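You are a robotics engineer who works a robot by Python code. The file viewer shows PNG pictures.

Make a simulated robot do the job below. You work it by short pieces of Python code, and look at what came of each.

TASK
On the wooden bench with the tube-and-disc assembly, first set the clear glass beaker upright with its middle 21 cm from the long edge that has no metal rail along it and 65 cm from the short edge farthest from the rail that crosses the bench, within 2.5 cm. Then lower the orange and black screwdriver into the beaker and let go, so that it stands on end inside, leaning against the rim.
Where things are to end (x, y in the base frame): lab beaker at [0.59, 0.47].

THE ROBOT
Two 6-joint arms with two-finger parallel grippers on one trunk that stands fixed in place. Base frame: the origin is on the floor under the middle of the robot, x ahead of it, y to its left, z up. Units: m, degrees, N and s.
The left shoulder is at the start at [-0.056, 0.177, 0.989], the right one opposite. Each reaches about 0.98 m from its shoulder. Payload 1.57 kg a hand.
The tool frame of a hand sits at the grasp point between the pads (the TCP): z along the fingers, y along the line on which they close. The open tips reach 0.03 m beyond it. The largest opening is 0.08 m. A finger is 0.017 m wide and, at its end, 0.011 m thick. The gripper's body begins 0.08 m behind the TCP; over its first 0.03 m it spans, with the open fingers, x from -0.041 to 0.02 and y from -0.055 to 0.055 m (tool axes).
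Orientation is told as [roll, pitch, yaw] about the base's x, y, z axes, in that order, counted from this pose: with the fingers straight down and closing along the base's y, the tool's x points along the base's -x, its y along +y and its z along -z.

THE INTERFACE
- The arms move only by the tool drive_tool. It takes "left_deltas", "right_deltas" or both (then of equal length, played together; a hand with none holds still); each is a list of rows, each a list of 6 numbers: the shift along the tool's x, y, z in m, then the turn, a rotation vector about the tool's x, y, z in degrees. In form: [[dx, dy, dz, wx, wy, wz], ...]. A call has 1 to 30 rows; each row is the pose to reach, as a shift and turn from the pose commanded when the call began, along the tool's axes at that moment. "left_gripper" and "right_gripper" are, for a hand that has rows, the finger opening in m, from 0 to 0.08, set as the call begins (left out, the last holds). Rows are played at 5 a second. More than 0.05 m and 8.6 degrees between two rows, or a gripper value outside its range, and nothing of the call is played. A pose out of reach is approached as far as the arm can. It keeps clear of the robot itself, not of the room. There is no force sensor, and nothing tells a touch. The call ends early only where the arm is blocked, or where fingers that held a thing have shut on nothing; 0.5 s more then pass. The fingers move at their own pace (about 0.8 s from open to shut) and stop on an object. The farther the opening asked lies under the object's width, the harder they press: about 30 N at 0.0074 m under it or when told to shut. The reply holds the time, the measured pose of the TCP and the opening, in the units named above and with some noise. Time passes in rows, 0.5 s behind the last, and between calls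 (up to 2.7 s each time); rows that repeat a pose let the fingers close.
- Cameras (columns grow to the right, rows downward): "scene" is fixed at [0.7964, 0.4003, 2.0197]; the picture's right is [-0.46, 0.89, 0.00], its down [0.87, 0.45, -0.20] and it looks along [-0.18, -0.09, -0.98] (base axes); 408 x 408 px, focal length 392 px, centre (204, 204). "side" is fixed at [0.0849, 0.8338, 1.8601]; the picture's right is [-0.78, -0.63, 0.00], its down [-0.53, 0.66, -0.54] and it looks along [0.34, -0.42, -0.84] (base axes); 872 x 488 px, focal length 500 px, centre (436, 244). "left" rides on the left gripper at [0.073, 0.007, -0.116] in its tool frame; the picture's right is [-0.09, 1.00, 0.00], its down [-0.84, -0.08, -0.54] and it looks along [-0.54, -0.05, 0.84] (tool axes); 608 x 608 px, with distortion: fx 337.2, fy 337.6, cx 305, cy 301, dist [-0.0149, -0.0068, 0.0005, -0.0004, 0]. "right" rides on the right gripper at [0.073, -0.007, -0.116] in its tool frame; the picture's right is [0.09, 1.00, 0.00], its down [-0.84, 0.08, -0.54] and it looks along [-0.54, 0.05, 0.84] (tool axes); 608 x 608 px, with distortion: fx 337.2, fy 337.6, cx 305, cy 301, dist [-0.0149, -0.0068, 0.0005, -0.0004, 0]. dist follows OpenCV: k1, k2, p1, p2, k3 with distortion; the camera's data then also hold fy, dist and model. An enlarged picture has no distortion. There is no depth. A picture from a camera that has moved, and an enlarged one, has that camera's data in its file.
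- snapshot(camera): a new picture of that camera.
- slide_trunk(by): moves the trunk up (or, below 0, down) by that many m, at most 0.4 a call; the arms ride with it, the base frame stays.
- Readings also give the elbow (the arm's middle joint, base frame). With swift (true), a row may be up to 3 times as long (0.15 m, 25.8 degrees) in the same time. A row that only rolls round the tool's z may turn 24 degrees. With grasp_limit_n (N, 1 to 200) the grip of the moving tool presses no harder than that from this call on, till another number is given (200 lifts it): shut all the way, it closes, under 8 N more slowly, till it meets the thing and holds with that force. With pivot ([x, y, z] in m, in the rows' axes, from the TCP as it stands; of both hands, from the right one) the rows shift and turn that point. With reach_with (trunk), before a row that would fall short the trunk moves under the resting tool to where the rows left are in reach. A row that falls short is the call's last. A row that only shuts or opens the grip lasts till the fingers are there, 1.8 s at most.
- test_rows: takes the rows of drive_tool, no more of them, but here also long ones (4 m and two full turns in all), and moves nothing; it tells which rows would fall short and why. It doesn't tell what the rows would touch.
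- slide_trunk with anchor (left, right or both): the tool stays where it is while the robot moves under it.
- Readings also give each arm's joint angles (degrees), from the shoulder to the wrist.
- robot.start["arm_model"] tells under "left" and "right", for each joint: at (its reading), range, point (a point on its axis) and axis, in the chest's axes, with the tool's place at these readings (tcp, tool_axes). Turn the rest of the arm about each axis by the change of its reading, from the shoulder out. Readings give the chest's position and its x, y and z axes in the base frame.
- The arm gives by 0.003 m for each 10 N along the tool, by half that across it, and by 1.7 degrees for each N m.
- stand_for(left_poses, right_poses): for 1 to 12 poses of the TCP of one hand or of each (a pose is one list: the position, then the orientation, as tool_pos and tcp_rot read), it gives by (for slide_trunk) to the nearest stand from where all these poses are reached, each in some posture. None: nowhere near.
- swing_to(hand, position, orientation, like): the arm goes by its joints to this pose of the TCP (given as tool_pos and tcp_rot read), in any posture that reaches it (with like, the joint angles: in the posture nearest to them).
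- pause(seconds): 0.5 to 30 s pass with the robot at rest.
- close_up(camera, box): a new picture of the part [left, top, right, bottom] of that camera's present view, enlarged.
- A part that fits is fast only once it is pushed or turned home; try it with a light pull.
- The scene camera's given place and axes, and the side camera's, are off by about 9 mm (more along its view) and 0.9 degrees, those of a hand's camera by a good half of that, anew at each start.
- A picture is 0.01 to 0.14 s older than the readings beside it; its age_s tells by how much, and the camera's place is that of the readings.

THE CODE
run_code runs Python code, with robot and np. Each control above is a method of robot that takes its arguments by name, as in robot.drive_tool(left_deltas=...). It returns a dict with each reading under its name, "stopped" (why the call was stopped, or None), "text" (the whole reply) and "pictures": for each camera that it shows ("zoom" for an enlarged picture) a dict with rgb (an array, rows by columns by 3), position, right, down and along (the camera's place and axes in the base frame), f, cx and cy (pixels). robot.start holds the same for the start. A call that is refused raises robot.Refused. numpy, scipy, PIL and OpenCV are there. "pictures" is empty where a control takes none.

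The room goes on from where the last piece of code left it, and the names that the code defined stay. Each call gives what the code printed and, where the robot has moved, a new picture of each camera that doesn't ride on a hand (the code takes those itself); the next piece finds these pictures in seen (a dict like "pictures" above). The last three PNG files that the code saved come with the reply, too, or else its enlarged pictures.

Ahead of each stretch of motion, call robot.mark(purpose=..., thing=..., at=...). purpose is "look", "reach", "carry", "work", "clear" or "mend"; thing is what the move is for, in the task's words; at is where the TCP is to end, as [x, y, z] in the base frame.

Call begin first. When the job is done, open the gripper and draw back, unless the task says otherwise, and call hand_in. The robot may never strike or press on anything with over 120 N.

Request:
begin()

```text
The code runs in /workdir/runs/start0.
time: 0.0
left_tool_pos: [0.298, 0.3478, 1.2121]
left_tcp_rot: [-0.1, -0.1, 0.0]
left_gripper_width: 0.08
left_joint angles: [31.0, -7.6, 0.0, 61.9, 4.3, 82.9, -31.2]
left_elbow: [-0.045, 0.1531, 1.3333]
right_tool_pos: [0.4124, 0.0224, 1.2478]
right_tcp_rot: [0.0, 0.0, 0.0]
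right_gripper_width: 0.0802
right_joint angles: [-26.7, 18.8, 0.0, 46.8, -3.8, 82.5, 26.9]
right_elbow: [0.0895, -0.1278, 1.2955]
trunk travel left (down, up): [-0.272, 0.056]
chest position: [-0.0851, 0.0014, 0.9944]
chest axes: [[0.9895, 0.0004, -0.1448], [-0.0004, 1.0, 0.0], [0.1448, 0.0001, 0.9895]]
at 0 s; pictures: scene, side
```

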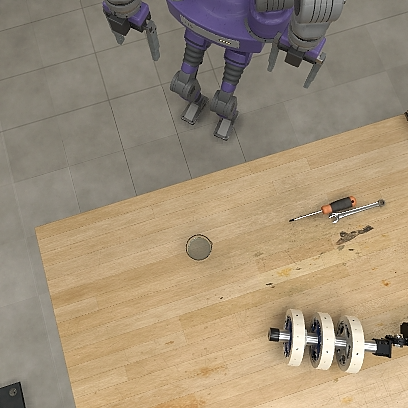

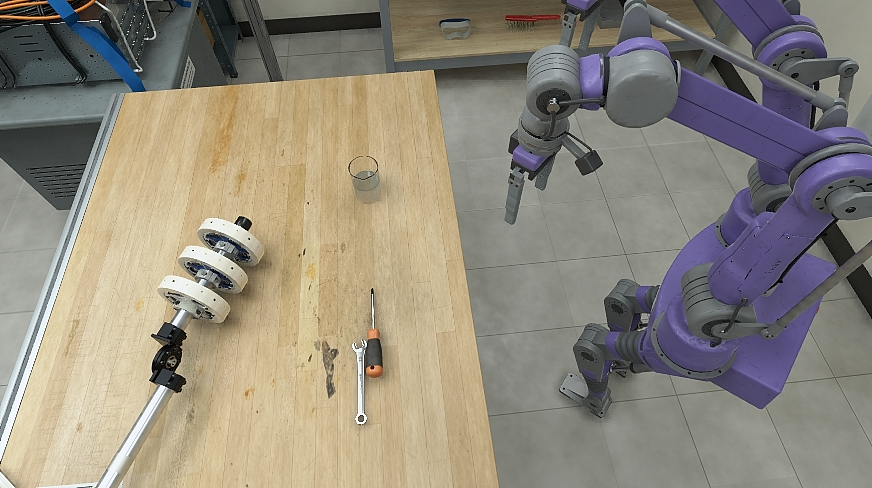

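```python
import json
from PIL import Image
s=robot.start
print({k:(v if k not in('pictures',) else list(v)) for k,v in s.items()})
for c in s['pictures']:
    print(c,{k:v for k,v in s['pictures'][c].items() if k!='rgb'})
z1=robot.close_up(camera='side',box=[320,140,410,230])
z2=robot.close_up(camera='side',box=[290,275,450,435])
z3=robot.close_up(camera='scene',box=[280,160,400,280])
print(z1['text']); print(z1['pictures']['zoom']['rgb'].shape,{k:v for k,v in z1['pictures']['zoom'].items() if k!='rgb'})
```

```text
{'stopped': None, 'text': 'time: 0.0\nleft_tool_pos: [0.298, 0.3478, 1.2121]\nleft_tcp_rot: [-0.1, -0.1, 0.0]\nleft_gripper_width: 0.08\nleft_joint angles: [31.0, -7.6, 0.0, 61.9, 4.3, 82.9, -31.2]\nleft_elbow: [-0.045, 0.1531, 1.3333]\nright_tool_pos: [0.4124, 0.0224, 1.2478]\nright_tcp_rot: [0.0, 0.0, 0.0]\nright_gripper_width: 0.0802\nright_joint angles: [-26.7, 18.8, 0.0, 46.8, -3.8, 82.5, 26.9]\nright_elbow: [0.0895, -0.1278, 1.2955]\ntrunk travel left (down, up): [-0.272, 0.056]\nchest position: [-0.0851, 0.0014, 0.9944]\nchest axes: [[0.9895, 0.0004, -0.1448], [-0.0004, 1.0, 0.0], [0.1448, 0.0001, 0.9895]]', 'time': 0.0, 'left_tool_pos': [0.298, 0.3478, 1.2121], 'left_tcp_rot': [-0.1, -0.1, 0.0], 'left_gripper_width': 0.08, 'left_joint angles': [31.0, -7.6, 0.0, 61.9, 4.3, 82.9, -31.2], 'left_elbow': [-0.045, 0.1531, 1.3333], 'right_tool_pos': [0.4124, 0.0224, 1.2478], 'right_tcp_rot': [0.0, 0.0, 0.0], 'right_gripper_width': 0.0802, 'right_joint angles': [-26.7, 18.8, 0.0, 46.8, -3.8, 82.5, 26.9], 'right_elbow': [0.0895, -0.1278, 1.2955], 'trunk travel left (down, up)': [-0.272, 0.056], 'chest position': [-0.0851, 0.0014, 0.9944], 'chest axes': [[0.9895, 0.0004, -0.1448], [-0.0004, 1.0, 0.0], [0.1448, 0.0001, 0.9895]], 'pictures': ['scene', 'right',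 'left', 'side'], 'arm_model': {'left': {'at': [30.98, -7.64, 0.0, 61.88, 4.31, 82.87, -31.22], 'range': [[-129.0, 129.0], [-52.0, 84.0], [0.0, 0.0], [28.0, 167.0], [-164.0, 164.0], [-115.0, 115.0], [-172.0, 172.0]], 'point': [[0.03, 0.1766, -0.1619], [0.03, 0.1766, 0.0], [0.0183, 0.1695, 0.102], [-0.0091, 0.1531, 0.3402], [0.2304, 0.2969, 0.4895], [0.3162, 0.3484, 0.4895], [0.3256, 0.3484, 0.4251]], 'axis': [[0.0, 0.0, 1.0], [0.0, 0.0, 0.0], [0.0, 0.0, 0.0], [0.0, 0.0, 0.0], [-0.8573, -0.5148, 0.0], [-0.5133, 0.8549, -0.0751], [-0.1448, 0.0, 0.9895]], 'slides': [False, False, False, False, False, False, False], 'tcp': [0.348, 0.3484, 0.2718], 'tool_axes': [[-0.9895, -0.0004, -0.1448], [-0.0004, 1.0, 0.0], [0.1448, 0.0, -0.9895]]}, 'right': {'at': [-26.71, 18.76, 0.0, 46.82, -3.77, 82.55, 26.93], 'range': [[-129.0, 129.0], [-52.0, 84.0], [0.0, 0.0], [28.0, 167.0], [-164.0, 164.0], [-115.0, 115.0], [-172.0, 172.0]], 'point': [[0.03, -0.1766, -0.1619], [0.03, -0.1766, 0.0], [0.0596, -0.1617, 0.0975], [0.1286, -0.127, 0.325], [0.335, -0.0231, 0.5418], [0.4243, 0.0218, 0.5418], [0.4337, 0.0218, 0.4774]], 'axis': [[0.0, 0.0, -1.0], [0.0, 0.0, 0.0], [0.0, 0.0, 0.0], [0.0, 0.0, 0.0], [0.8933, 0.4494, 0.0], [-0.4484, 0.8914, -0.0658], [0.1452, 0.0, -0.9894]], 'slides': [False, False, False, False, False, False, False], 'tcp': [0.4562, 0.0218, 0.3241], 'tool_axes': [[-0.9894, -0.0003, -0.1452], [-0.0003, 1.0, -0.0001], [0.1452, 0.0, -0.9894]]}}}
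scene {'position': array([0.7964, 0.4003, 2.0197]), 'right': array([-0.4622,  0.8868,  0.    ]), 'down': array([ 0.8686,  0.4527, -0.2014]), 'along': array([-0.1786, -0.0931, -0.9795]), 'f': 391.7, 'cx': 204.0, 'cy': 204.0, 'age_s': 0.072}
right {'position': array([0.3389, 0.0135, 1.3628]), 'right': array([-0.0933,  0.9957, -0.0013]), 'down': array([0.8362, 0.0791, 0.5426]), 'along': array([ 0.5403,  0.0495, -0.84  ]), 'f': 337.2, 'cx': 305.0, 'cy': 301.0, 'fy': 337.6, 'dist': array([-0.0149, -0.0068,  0.0005, -0.0004,  0.    ]), 'model': 'radial', 'age_s': 0.033}
left {'position': array([0.2251, 0.3545, 1.328 ]), 'right': array([9.200e-02, 9.957e-01, 2.000e-04]), 'down': array([ 0.8371, -0.0774,  0.5414]), 'along': array([ 0.5392, -0.0497, -0.8408]), 'f': 337.2, 'cx': 305.0, 'cy': 301.0, 'fy': 337.6, 'dist': array([-0.0149, -0.0068,  0.0005, -0.0004,  0.    ]), 'model': 'radial', 'age_s': 0.037}
side {'position': array([0.0849, 0.8338, 1.8601]), 'right': array([-0.779, -0.627,  0.   ]), 'down': array([-0.5284,  0.6564, -0.5385]), 'along': array([ 0.3376, -0.4195, -0.8426]), 'f': 500.5, 'cx': 436.0, 'cy': 244.0, 'age_s': 0.06}
5.42 times; it has an f, cx and cy of its own
(488, 872, 3) {'position': array([0.0849, 0.8338, 1.8601]), 'right': array([-0.779, -0.627,  0.   ]), 'down': array([-0.5284,  0.6564, -0.5385]), 'along': array([ 0.3376, -0.4195, -0.8426]), 'f': 2714.1, 'cx': 821.0, 'cy': 563.9, 'age_s': 0.06}
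at 0 s; pictures: 002_zoom.png, 003_zoom.png, 004_zoom.png
```

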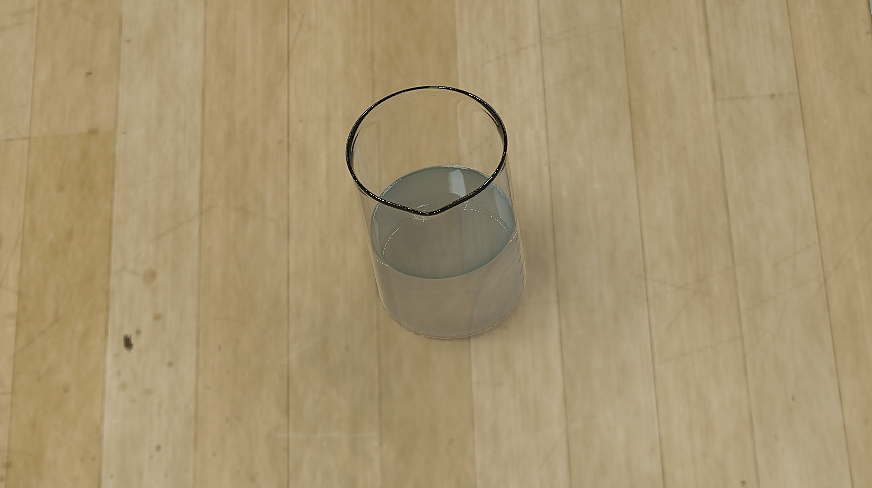

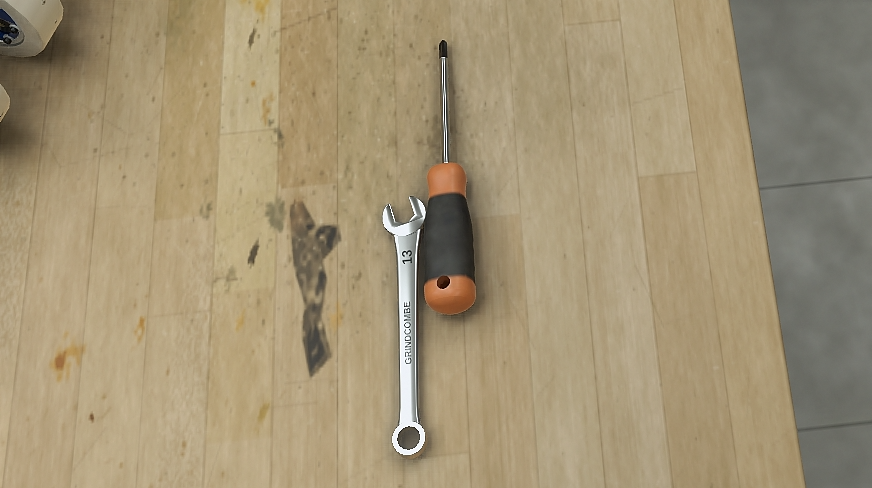

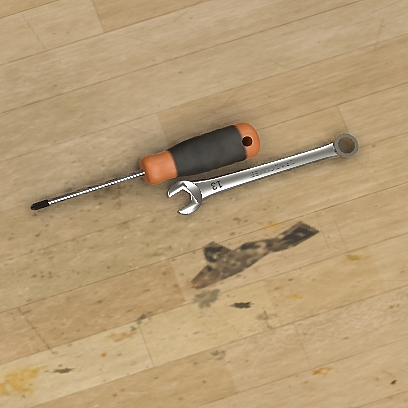

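```python
for c in ['left','right']:
    Image.fromarray(s['pictures'][c]['rgb']).save(f'{c}0.png')
z4=robot.close_up(camera='scene',box=[165,213,233,281])
Image.fromarray(z4['pictures']['zoom']['rgb']).resize((816,816),Image.BICUBIC).save('b_scene.png')
```

```text
at 0 s; pictures: left0.png, right0.png, b_scene.png
```

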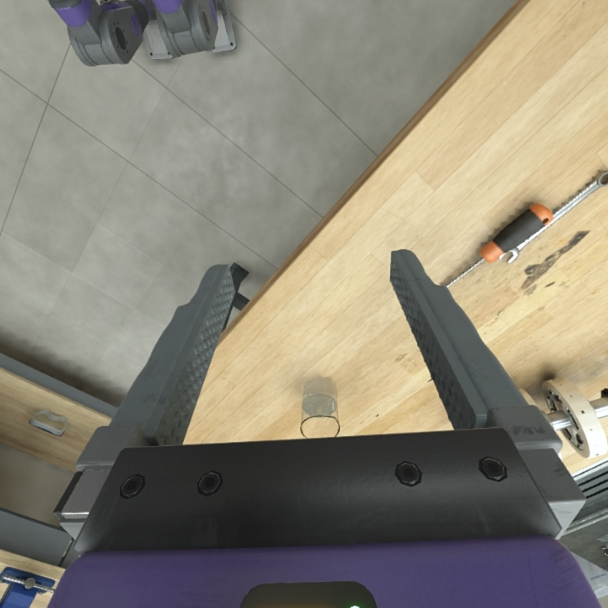

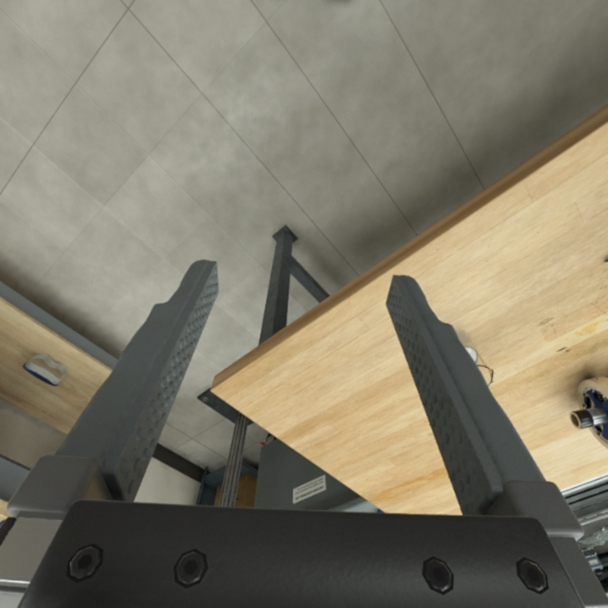

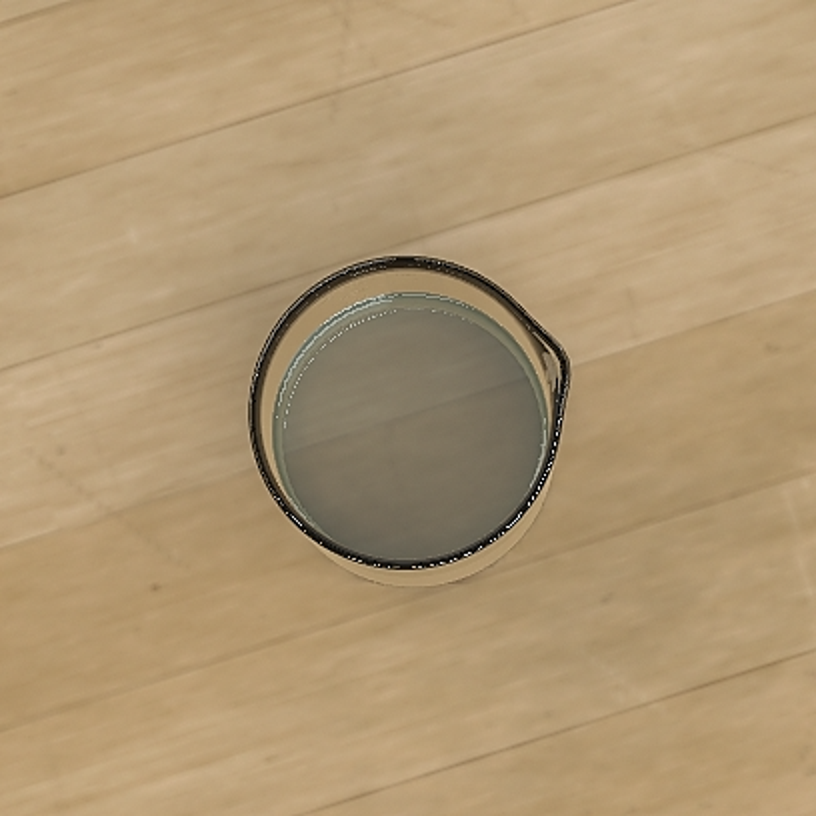

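```python
import cv2
from scipy.spatial.transform import Rotation as Rot
from scipy.optimize import least_squares
def ray(p,u,v):
    fx=p['f']; fy=p.get('fy',fx)
    if 'dist' in p and p['dist'] is not None:
        K=np.array([[fx,0,p['cx']],[0,fy,p['cy']],[0,0,1.]])
        x,y=cv2.undistortPoints(np.array([[[u,v]]],float),K,np.array(p['dist'],float))[0,0]
    else: x=(u-p['cx'])/fx; y=(v-p['cy'])/fy
    d=x*np.array(p['right'])+y*np.array(p['down'])+np.array(p['along'])
    return np.array(p['position']),d/np.linalg.norm(d)
def onz(p,u,v,z):
    o,d=ray(p,u,v); return o+d*(z-o[2])/d[2]
def proj(p,X):
    X=np.asarray(X,float); D=X-np.array(p['position'])
    zc=D@np.array(p['along']); x=D@np.array(p['right'])/zc; y=D@np.array(p['down'])/zc
    if 'dist' in p and p['dist'] is not None:
        k1,k2,p1,p2,k3=p['dist']; r2=x*x+y*y; g=1+k1*r2+k2*r2*r2+k3*r2**3
        x,y=x*g+2*p1*x*y+p2*(r2+2*x*x), y*g+p1*(r2+2*y*y)+2*p2*x*y
    return np.stack([p['cx']+p['f']*x,p['cy']+p.get('fy',p['f'])*y],-1)
def tri(obs):
    A=np.zeros((3,3));b=np.zeros(3);R=[]
    for p,u,v in obs:
        o,d=ray(p,u,v);M=np.eye(3)-np.outer(d,d);A+=M;b+=M@o;R.append((o,M))
    X=np.linalg.solve(A,b)
    return X.round(4),[round(float(np.linalg.norm(M@(X-o))),4) for o,M in R]
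Z=lambda r:r['pictures']['zoom']
P=s['pictures']
print('corner',tri([(P['scene'],36,228),(P['side'],434,70),(P['right'],212,389)]))
print('tip',tri([(Z(z2),443,41),(Z(z3),31,207)]))
print('hole',tri([(Z(z2),443,282),(Z(z3),247.5,141)]))
print('ring',tri([(Z(z2),408,438),(Z(z3),346,145.5),(P['left'],605,179)]))
print('rim centre',tri([(Z(z1),427,148),(Z(z4),203,206),(P['left'],320,427)]))
print('spout',tri([(Z(z1),427,214),(Z(z4),284,183)]))
zl1=robot.close_up(camera='left',box=[270,355,371,456])
zl2=robot.close_up(camera='left',box=[430,150,608,328])
zr1=robot.close_up(camera='right',box=[440,270,608,438])
```

```text
corner (array([ 0.8755, -0.1237,  0.8801]), [0.0119, 0.0096, 0.0053])
tip (array([0.5153, 0.5314, 0.8851]), [0.0068, 0.0068])
hole (array([0.3859, 0.6669, 0.9134]), [0.0068, 0.0068])
ring (array([0.3488, 0.745 , 0.8825]), [0.0077, 0.0133, 0.0148])
rim centre (array([0.7124, 0.3358, 0.9658]), [0.0069, 0.0077, 0.0012])
spout (array([0.6864, 0.3641, 0.9691]), [0.0073, 0.0073])
at 0 s; pictures: 006_zoom.png, 007_zoom.png, 008_zoom.png
```

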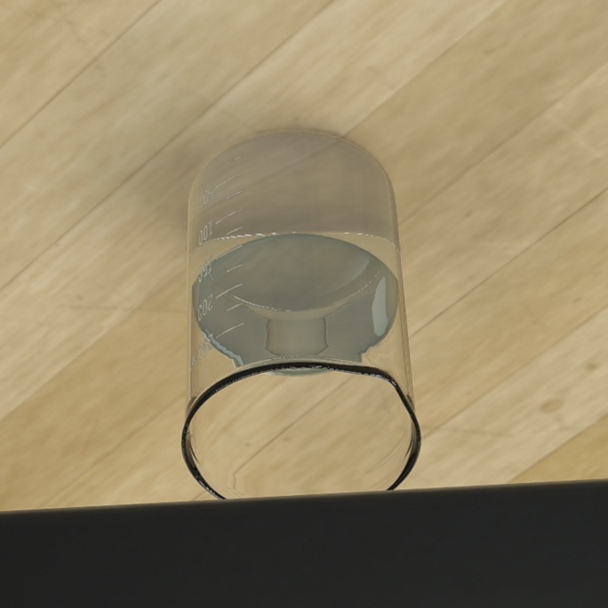

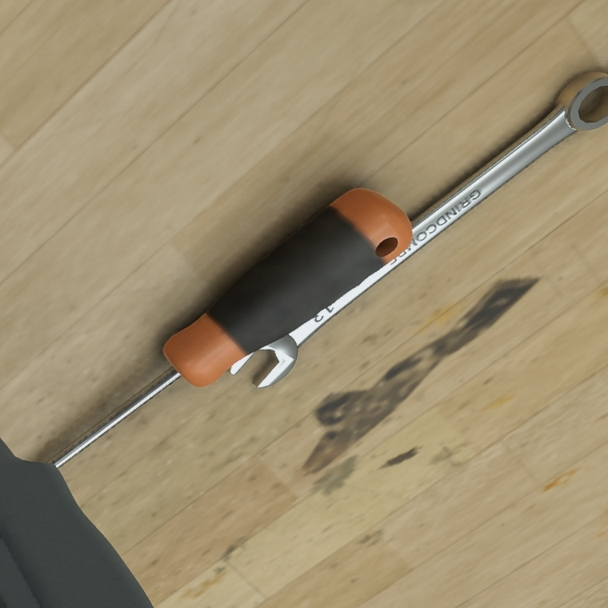

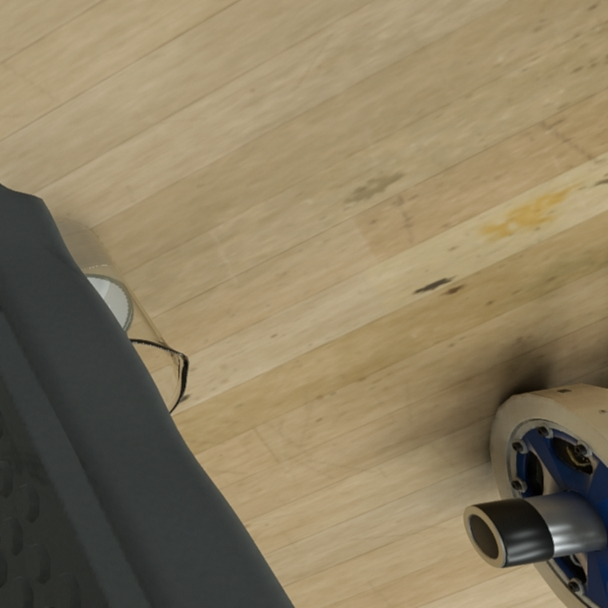

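```python
def tiles(cam,W,H,n,sel=None):
    out=[]
    for i in range(n):
        for j in range(n):
            if sel and not sel(i,j): continue
            r=robot.close_up(camera=cam,box=[int(W*i/n),int(H*j/n),int(W*(i+1)/n),int(H*(j+1)/n)])
            out.append(Z(r))
    return out
T={}
T['scene']=tiles('scene',408,408,4)
T['side']=tiles('side',872,488,3)
T['left']=tiles('left',608,608,3)
T['right']=tiles('right',608,608,3)
def rect(tl,z,x0,x1,y0,y1,res):
    xs=np.arange(x0,x1,res);ys=np.arange(y0,y1,res)
    X,Y=np.meshgrid(xs,ys,indexing='ij')
    Pt=np.stack([X,Y,np.full_like(X,z)],-1)
    out=np.zeros(X.shape+(3,),np.uint8)
    for p in tl:
        uv=proj(p,Pt).astype(np.float32)
        h,w=p['rgb'].shape[:2]
        m=(uv[...,0]>=0)&(uv[...,0]<=w)&(uv[...,1]>=0)&(uv[...,1]<=h)&((Pt-p['position'])@p['along']>0.02)
        im=cv2.remap(p['rgb'],uv[...,0]-0.5,uv[...,1]-0.5,cv2.INTER_LINEAR,borderMode=cv2.BORDER_REPLICATE)
        out[m]=im[m]
    return out
G=(0.1,1.4,-0.2,1.1,0.001)
RI={c:rect(T[c],0.88,*G) for c in T}
Image.fromarray(np.vstack([np.hstack([RI['scene'],RI['side']]),np.hstack([RI['left'],RI['right']])])).resize((1400,1400),Image.LANCZOS).save('rect.png')
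```

```text
at 0 s; pictures: rect.png
```

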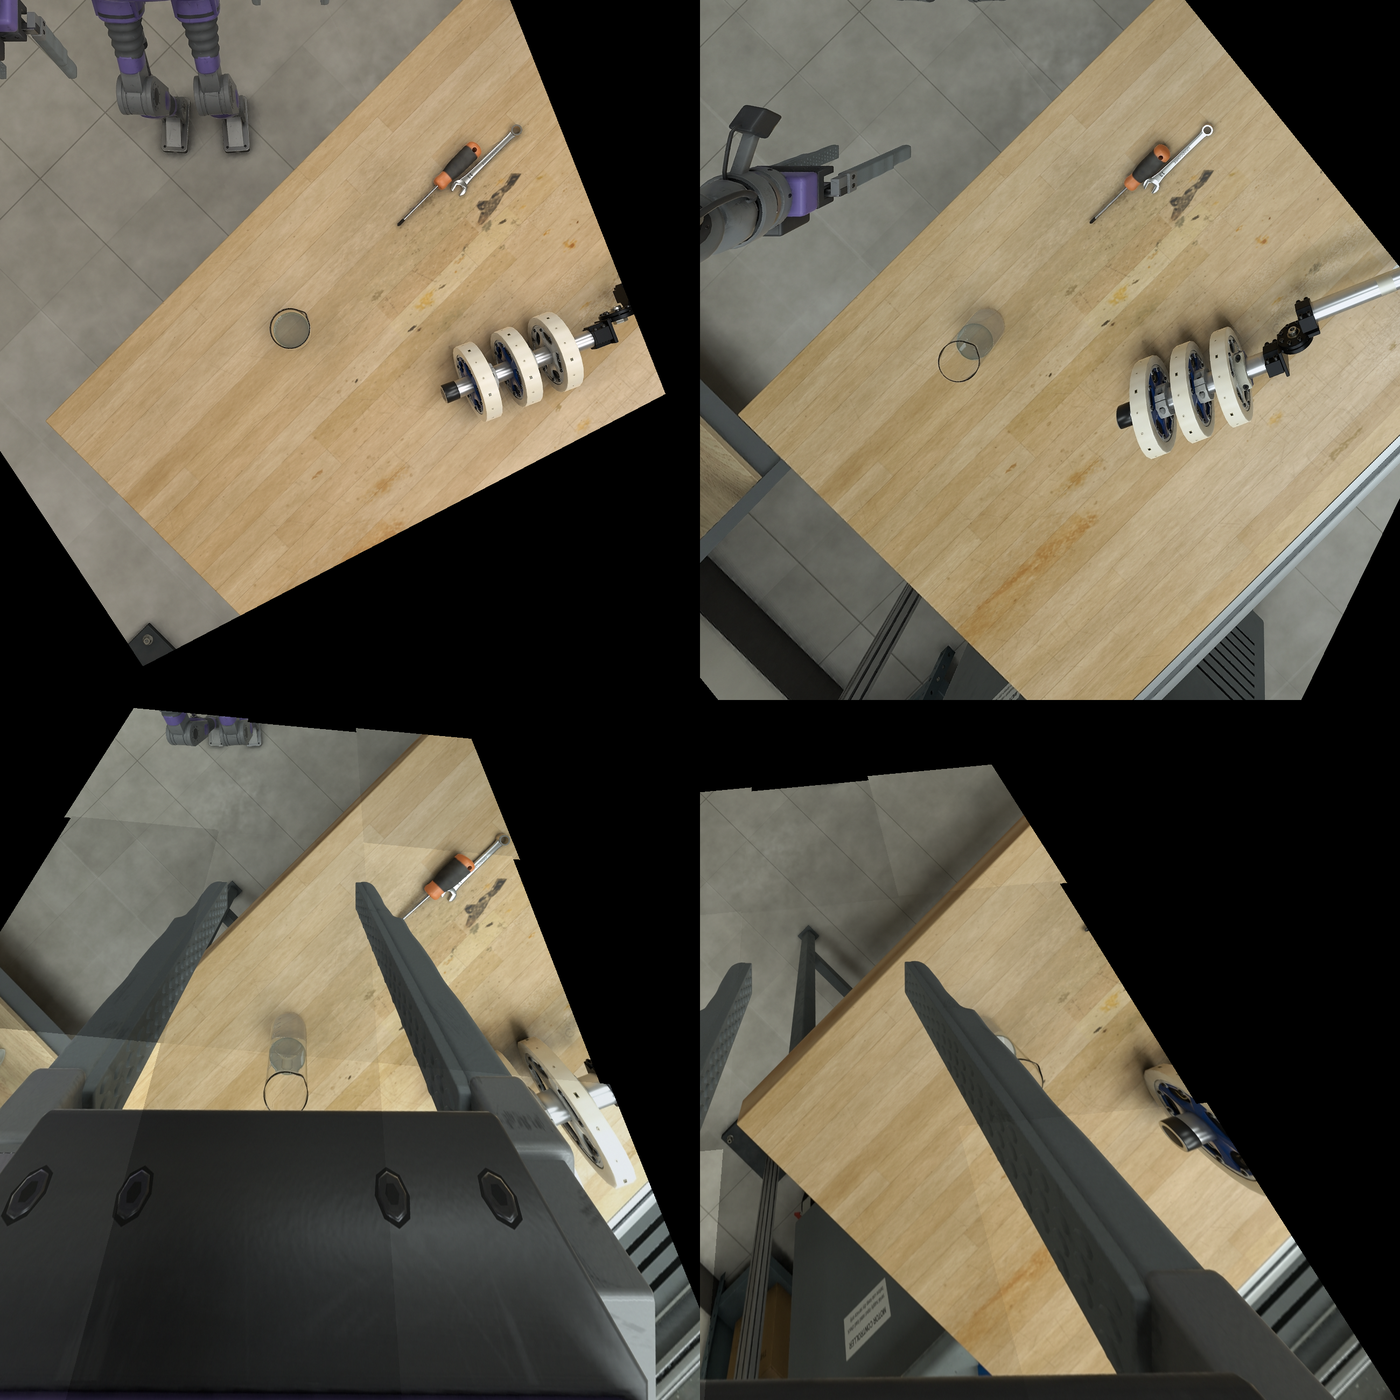

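```python
def hp(im,s1=1.0,s2=6):
    g=cv2.cvtColor(im,cv2.COLOR_RGB2GRAY).astype(np.float32)+1
    g=np.log(g)
    return cv2.GaussianBlur(g,(0,0),s1)-cv2.GaussianBlur(g,(0,0),s2)
def woodmask(im):
    f=cv2.GaussianBlur(im,(0,0),2).astype(float)
    return (f[...,0]>f[...,2]*1.2)&(f[...,0]>90)&(f[...,0]<f[...,1]*1.4)
def match(A,B,G,z,w=24,sr=30,step=24,thr=0.6):
    a,b=hp(A),hp(B);ma,mb=woodmask(A),woodmask(B);out=[]
    for i in range(w+sr,A.shape[0]-w-sr,step):
        for j in range(w+sr,A.shape[1]-w-sr,step):
            if ma[i-w-8:i+w+8,j-w-8:j+w+8].mean()<0.985: continue
            t=a[i-w:i+w+1,j-w:j+w+1]
            r=cv2.matchTemplate(b[i-w-sr:i+w+sr+1,j-w-sr:j+w+sr+1],t,cv2.TM_CCOEFF_NORMED)
            k=np.unravel_index(r.argmax(),r.shape)
            if r[k]<thr or min(k)<1 or max(k)>2*sr-1: continue
            ii,jj=i+k[0]-sr,j+k[1]-sr
            if mb[ii-w-8:ii+w+8,jj-w-8:jj+w+8].mean()<0.985: continue
            r2=r.copy(); r2[max(0,k[0]-4):k[0]+5,max(0,k[1]-4):k[1]+5]=-1
            if r2.max()>r[k]-0.06: continue
            n=r[k[0]-1:k[0]+2,k[1]-1:k[1]+2].astype(float)
            g=np.array([(n[2,1]-n[0,1])/2,(n[1,2]-n[1,0])/2])
            hxy=(n[2,2]+n[0,0]-n[0,2]-n[2,0])/4
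            Hh=np.array([[n[2,1]+n[0,1]-2*n[1,1],hxy],[hxy,n[1,2]+n[1,0]-2*n[1,1]]])
            d=-np.linalg.solve(Hh,g)
            if np.abs(d).max()>1.5: continue
            out.append(([G[0]+i*G[4],G[2]+j*G[4],z],[G[0]+(ii+d[0])*G[4],G[2]+(jj+d[1])*G[4],z]))
    return np.array(out)
cams=['scene','side','left','right']
M={}
for a in range(4):
    for b in range(a+1,4):
        m=match(RI[cams[a]],RI[cams[b]],G,0.88)
        M[(cams[a],cams[b])]=m
        print(cams[a],cams[b],len(m), (m[:,1]-m[:,0]).mean(0).round(4) if len(m) else '')
C0={c:np.mean([t['position'] for t in T[c]],0) for c in cams}
def unpack(x): return {c:(x[6*i:6*i+3],Rot.from_rotvec(x[6*i+3:6*i+6])) for i,c in enumerate(cams)},x[24]
def fixpt(c,X,cor,z):
    d=cor[c][1].apply(X-C0[c]);o=C0[c]+cor[c][0]
    return o+d*((z-o[2])/d[:,2])[:,None]
def res(x,split=False):
    cor,z=unpack(x);r=[]
    for (a,b),m in M.items():
        if len(m): r.append(((fixpt(a,m[:,0],cor,z)-fixpt(b,m[:,1],cor,z))[:,:2]/0.001).ravel())
    if split: return r
    r=[np.sign(q)*np.sqrt(np.log1p(q*q)) for q in r]
    for i,c in enumerate(cams):
        k=1 if i<2 else 0.55
        r.append(x[6*i:6*i+3]/(0.006*k)); r.append(x[6*i+3:6*i+6]/np.radians(0.55*k))
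    return np.concatenate(r)
x0=np.zeros(25);x0[24]=0.88
sol=least_squares(res,x0,x_scale=0.01)
cor,zt=unpack(sol.x)
print(zt,[np.median(np.abs(q)).round(2) for q in res(sol.x,True)])
for c in cams: print(c,cor[c][0].round(4),np.degrees(cor[c][1].as_rotvec()).round(2))
print(np.sqrt(np.diag(np.linalg.inv(sol.jac.T@sol.jac))).round(4))
```

```text
scene side 700 [-0.0096 -0.0123  0.    ]
code5:19: RuntimeWarning: Mean of empty slice.
  if mb[ii-w-8:ii+w+8,jj-w-8:jj+w+8].mean()<0.985: continue
numpy/_core/_methods.py:144: RuntimeWarning: invalid value encountered in scalar divide
  ret = ret.dtype.type(ret / rcount)
scene left 264 [ 0.0019 -0.013   0.    ]
scene right 356 [ 0.0036 -0.0209  0.    ]
side left 279 [ 0.0105 -0.0012  0.    ]
side right 429 [ 0.0134 -0.009   0.    ]
left right 109 [ 0.0071 -0.0139  0.    ]
0.8617099187565035 [np.float64(0.07), np.float64(0.18), np.float64(0.08), np.float64(0.15), np.float64(0.09), np.float64(0.11)]
scene [ 0.0039 -0.0006 -0.0046] [-0.44 -0.61  0.15]
side [ 0.008  -0.0001 -0.0057] [ 0.28 -0.34  0.33]
left [-0.0031 -0.0015  0.0084] [-0.2   0.36  0.23]
right [-0.0005  0.0017 -0.0053] [ 0.23  0.05 -0.19]
[0.0032 0.0026 0.0034 0.0007 0.0006 0.0029 0.0028 0.0035 0.0028 0.0003
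 0.0003 0.0029 0.0021 0.0021 0.0022 0.0003 0.0004 0.0029 0.0022 0.0025
 0.0021 0.0002 0.0002 0.0029 0.0037]
at 0 s; pictures: none, as the robot has not moved
```

```python
def fx(p,c,cr=None):
    cr=cr or cor
    q=dict(p);q['position']=np.array(p['position'])+cr[c][0]
    for k in('right','down','along'): q[k]=cr[c][1].apply(p[k])
    return q
print('corner',tri([(fx(P['scene'],'scene'),36,228),(fx(P['side'],'side'),434,70),(fx(P['right'],'right'),212,389)]))
print('tip',tri([(fx(Z(z2),'side'),443,41),(fx(Z(z3),'scene'),31,207)]))
print('hole',tri([(fx(Z(z2),'side'),443,282),(fx(Z(z3),'scene'),247.5,141),(fx(Z(zl2),'left'),386,247)]))
print('ring',tri([(fx(Z(z2),'side'),408,438),(fx(Z(z3),'scene'),346,145.5),(fx(Z(zl2),'left'),597,104)]))
print('rim centre',tri([(fx(Z(z1),'side'),427,147),(fx(Z(z4),'scene'),203,206),(fx(Z(zl1),'left'),301,437)]))
print('spout',tri([(fx(Z(z1),'side'),427,214),(fx(Z(z4),'scene'),284,183),(fx(Z(zr1),'right'),186,358)]))
TF={c:[fx(t,c) for t in T[c]] for c in cams}
G2=(0.28,0.58,0.5,0.8,0.0004)
Image.fromarray(np.hstack([rect(TF[c],zt+0.004,*G2) for c in ['scene','side']])).save('r2.png')
zs1=robot.close_up(camera='side',box=[470,90,630,240])
zs2=robot.close_up(camera='scene',box=[250,10,340,100])
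zs3=robot.close_up(camera='scene',box=[90,0,180,90])
Image.fromarray(Z(zs1)['rgb']).save('h1.png')
Image.fromarray(np.hstack([Z(zs2)['rgb'],Z(zs3)['rgb']])).resize((1632,816),Image.BICUBIC).save('h2.png')
```

```text
corner (array([ 0.898 , -0.1316,  0.8603]), [0.0017, 0.0029, 0.0022])
tip (array([0.5328, 0.5283, 0.8676]), [0.0004, 0.0004])
hole (array([0.4015, 0.6645, 0.8932]), [0.0003, 0.0003, 0.0003])
ring (array([0.3573, 0.7476, 0.8701]), [0.0004, 0.0002, 0.0002])
rim centre (array([0.7309, 0.3332, 0.9546]), [0.0008, 0.0002, 0.0007])
spout (array([0.7048, 0.3608, 0.9555]), [0.0002, 0.0002, 0.0002])
at 0 s; pictures: r2.png, h1.png, h2.png
```

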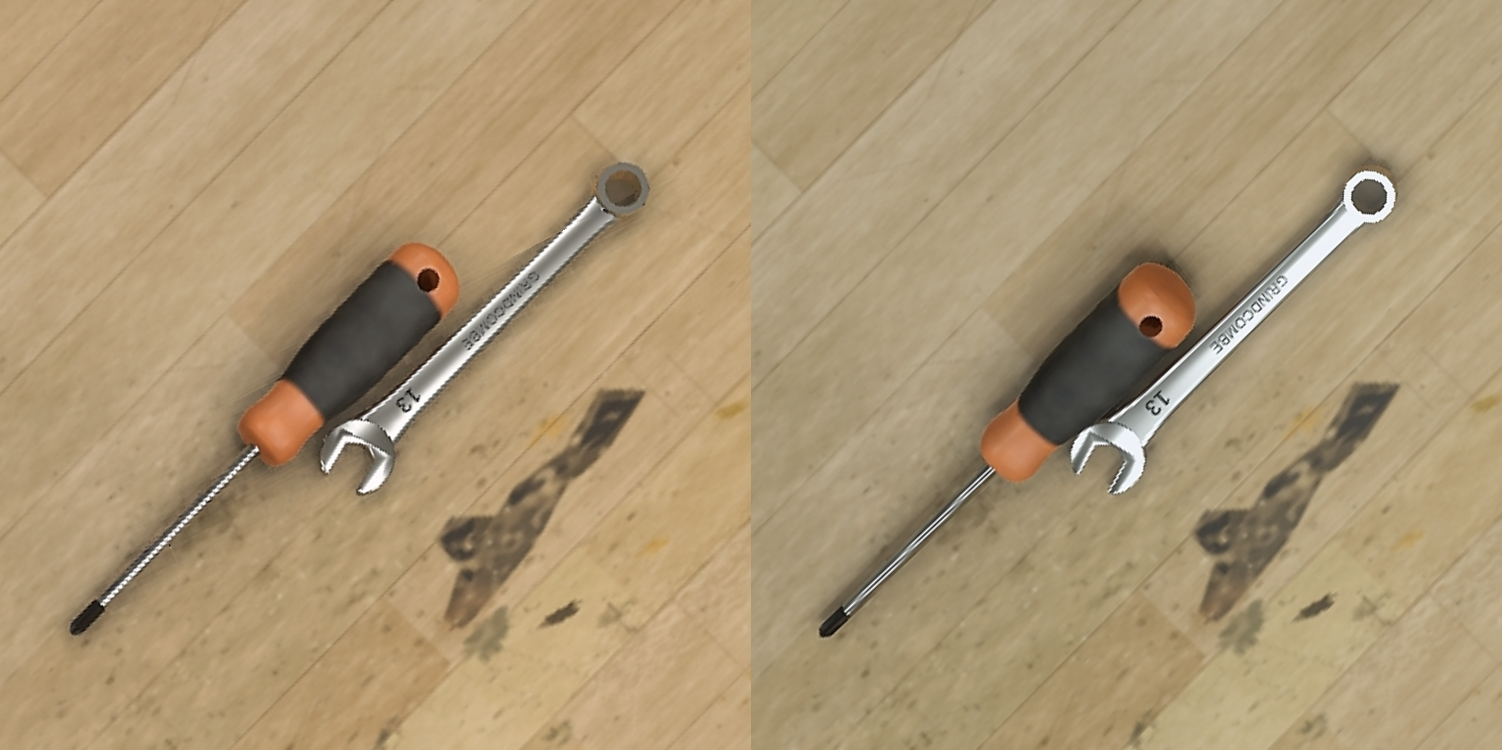

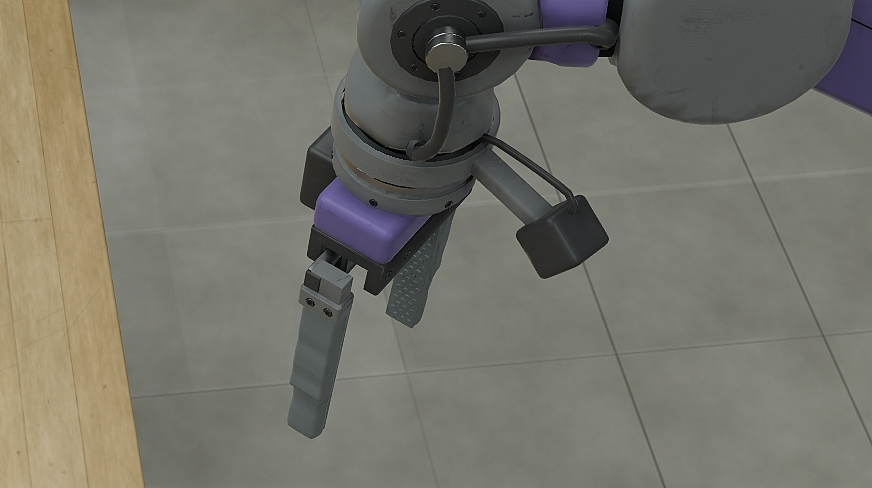

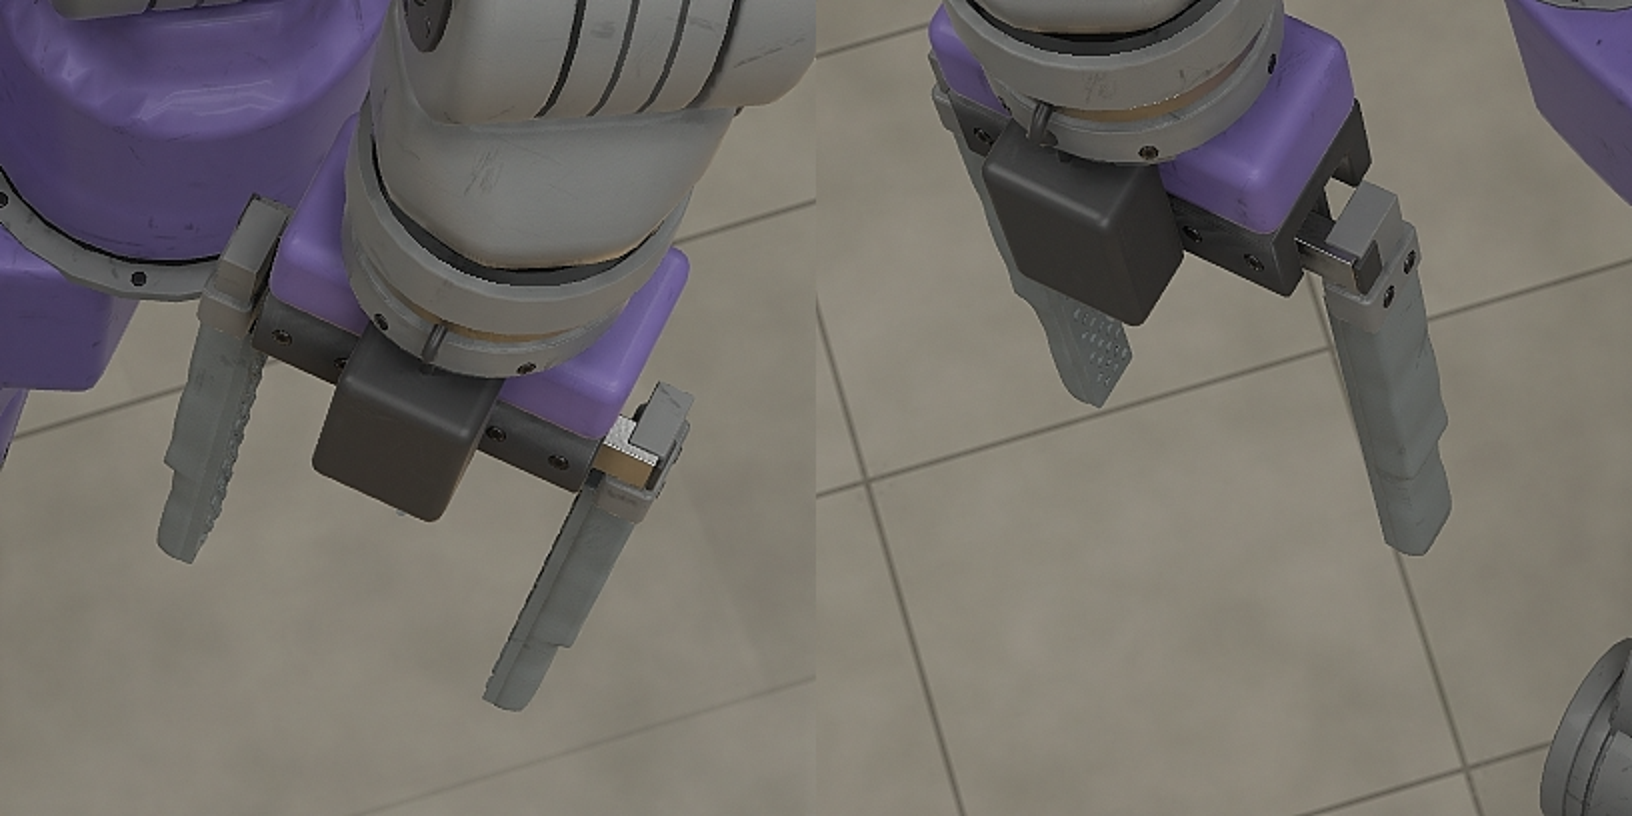

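```python
R0=np.diag([-1.,1,-1])
def Rof(rpy): return Rot.from_euler('xyz',rpy,degrees=True).as_matrix()@R0
def rpy_of(R): return Rot.from_matrix(R@R0.T).as_euler('xyz',degrees=True)
def draw(p,lines,sc=1,col=(255,0,0),im=None):
    if im is None: im=cv2.resize(p['rgb'],None,fx=sc,fy=sc,interpolation=cv2.INTER_CUBIC)
    for L in lines:
        uv=((proj(p,np.array(L))*sc-0.5)*16).round().astype(np.int32)
        cv2.polylines(im,[uv],False,col,1,cv2.LINE_AA,4)
    return im
def fingers(pos,rpy,w=0.08):
    R=Rof(rpy);L=[]
    for sg in(-1,1):
        y=sg*w/2
        L.append(np.array([[-.0085,y,-.05],[-.0085,y,.03],[.0085,y,.03],[.0085,y,-.05]])@R.T+pos)
        L.append(np.array([[-.0085,y,.03],[-.0085,y+sg*.008,.03],[.0085,y+sg*.008,.03],[.0085,y,.03]])@R.T+pos)
    return L
FL=fingers(s['left_tool_pos'],s['left_tcp_rot']);FR=fingers(s['right_tool_pos'],s['right_tcp_rot'])
a=draw(fx(Z(zs1),'side'),FL,3)[600:1416,700:1516]
b=draw(fx(Z(zs2),'scene'),FL,2);c_=draw(fx(Z(zs3),'scene'),FR,2)
d=draw(fx(P['left'],'left'),FL,2)[300:1116,220:1036]
Image.fromarray(np.vstack([np.hstack([a,b]),np.hstack([c_,d])])).save('f.png')
def circ(c,r,z): 
    t=np.linspace(0,2*np.pi,73);return np.stack([c[0]+r*np.cos(t),c[1]+r*np.sin(t),np.full_like(t,z)],1)
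bc=[0.7309,0.3332]
L=[circ(bc,0.0355,0.9546),circ(bc,0.0335,zt+0.005),circ(bc,0.0335,zt+0.04)]
Image.fromarray(np.hstack([draw(fx(Z(z1),'side'),L,2)[100:708,550:1158],draw(fx(Z(z4),'scene'),L,2)[100:708,100:708],draw(fx(Z(zl1),'left'),L,1)])).save('bk.png')
```

```text
at 0 s; pictures: f.png, bk.png
```

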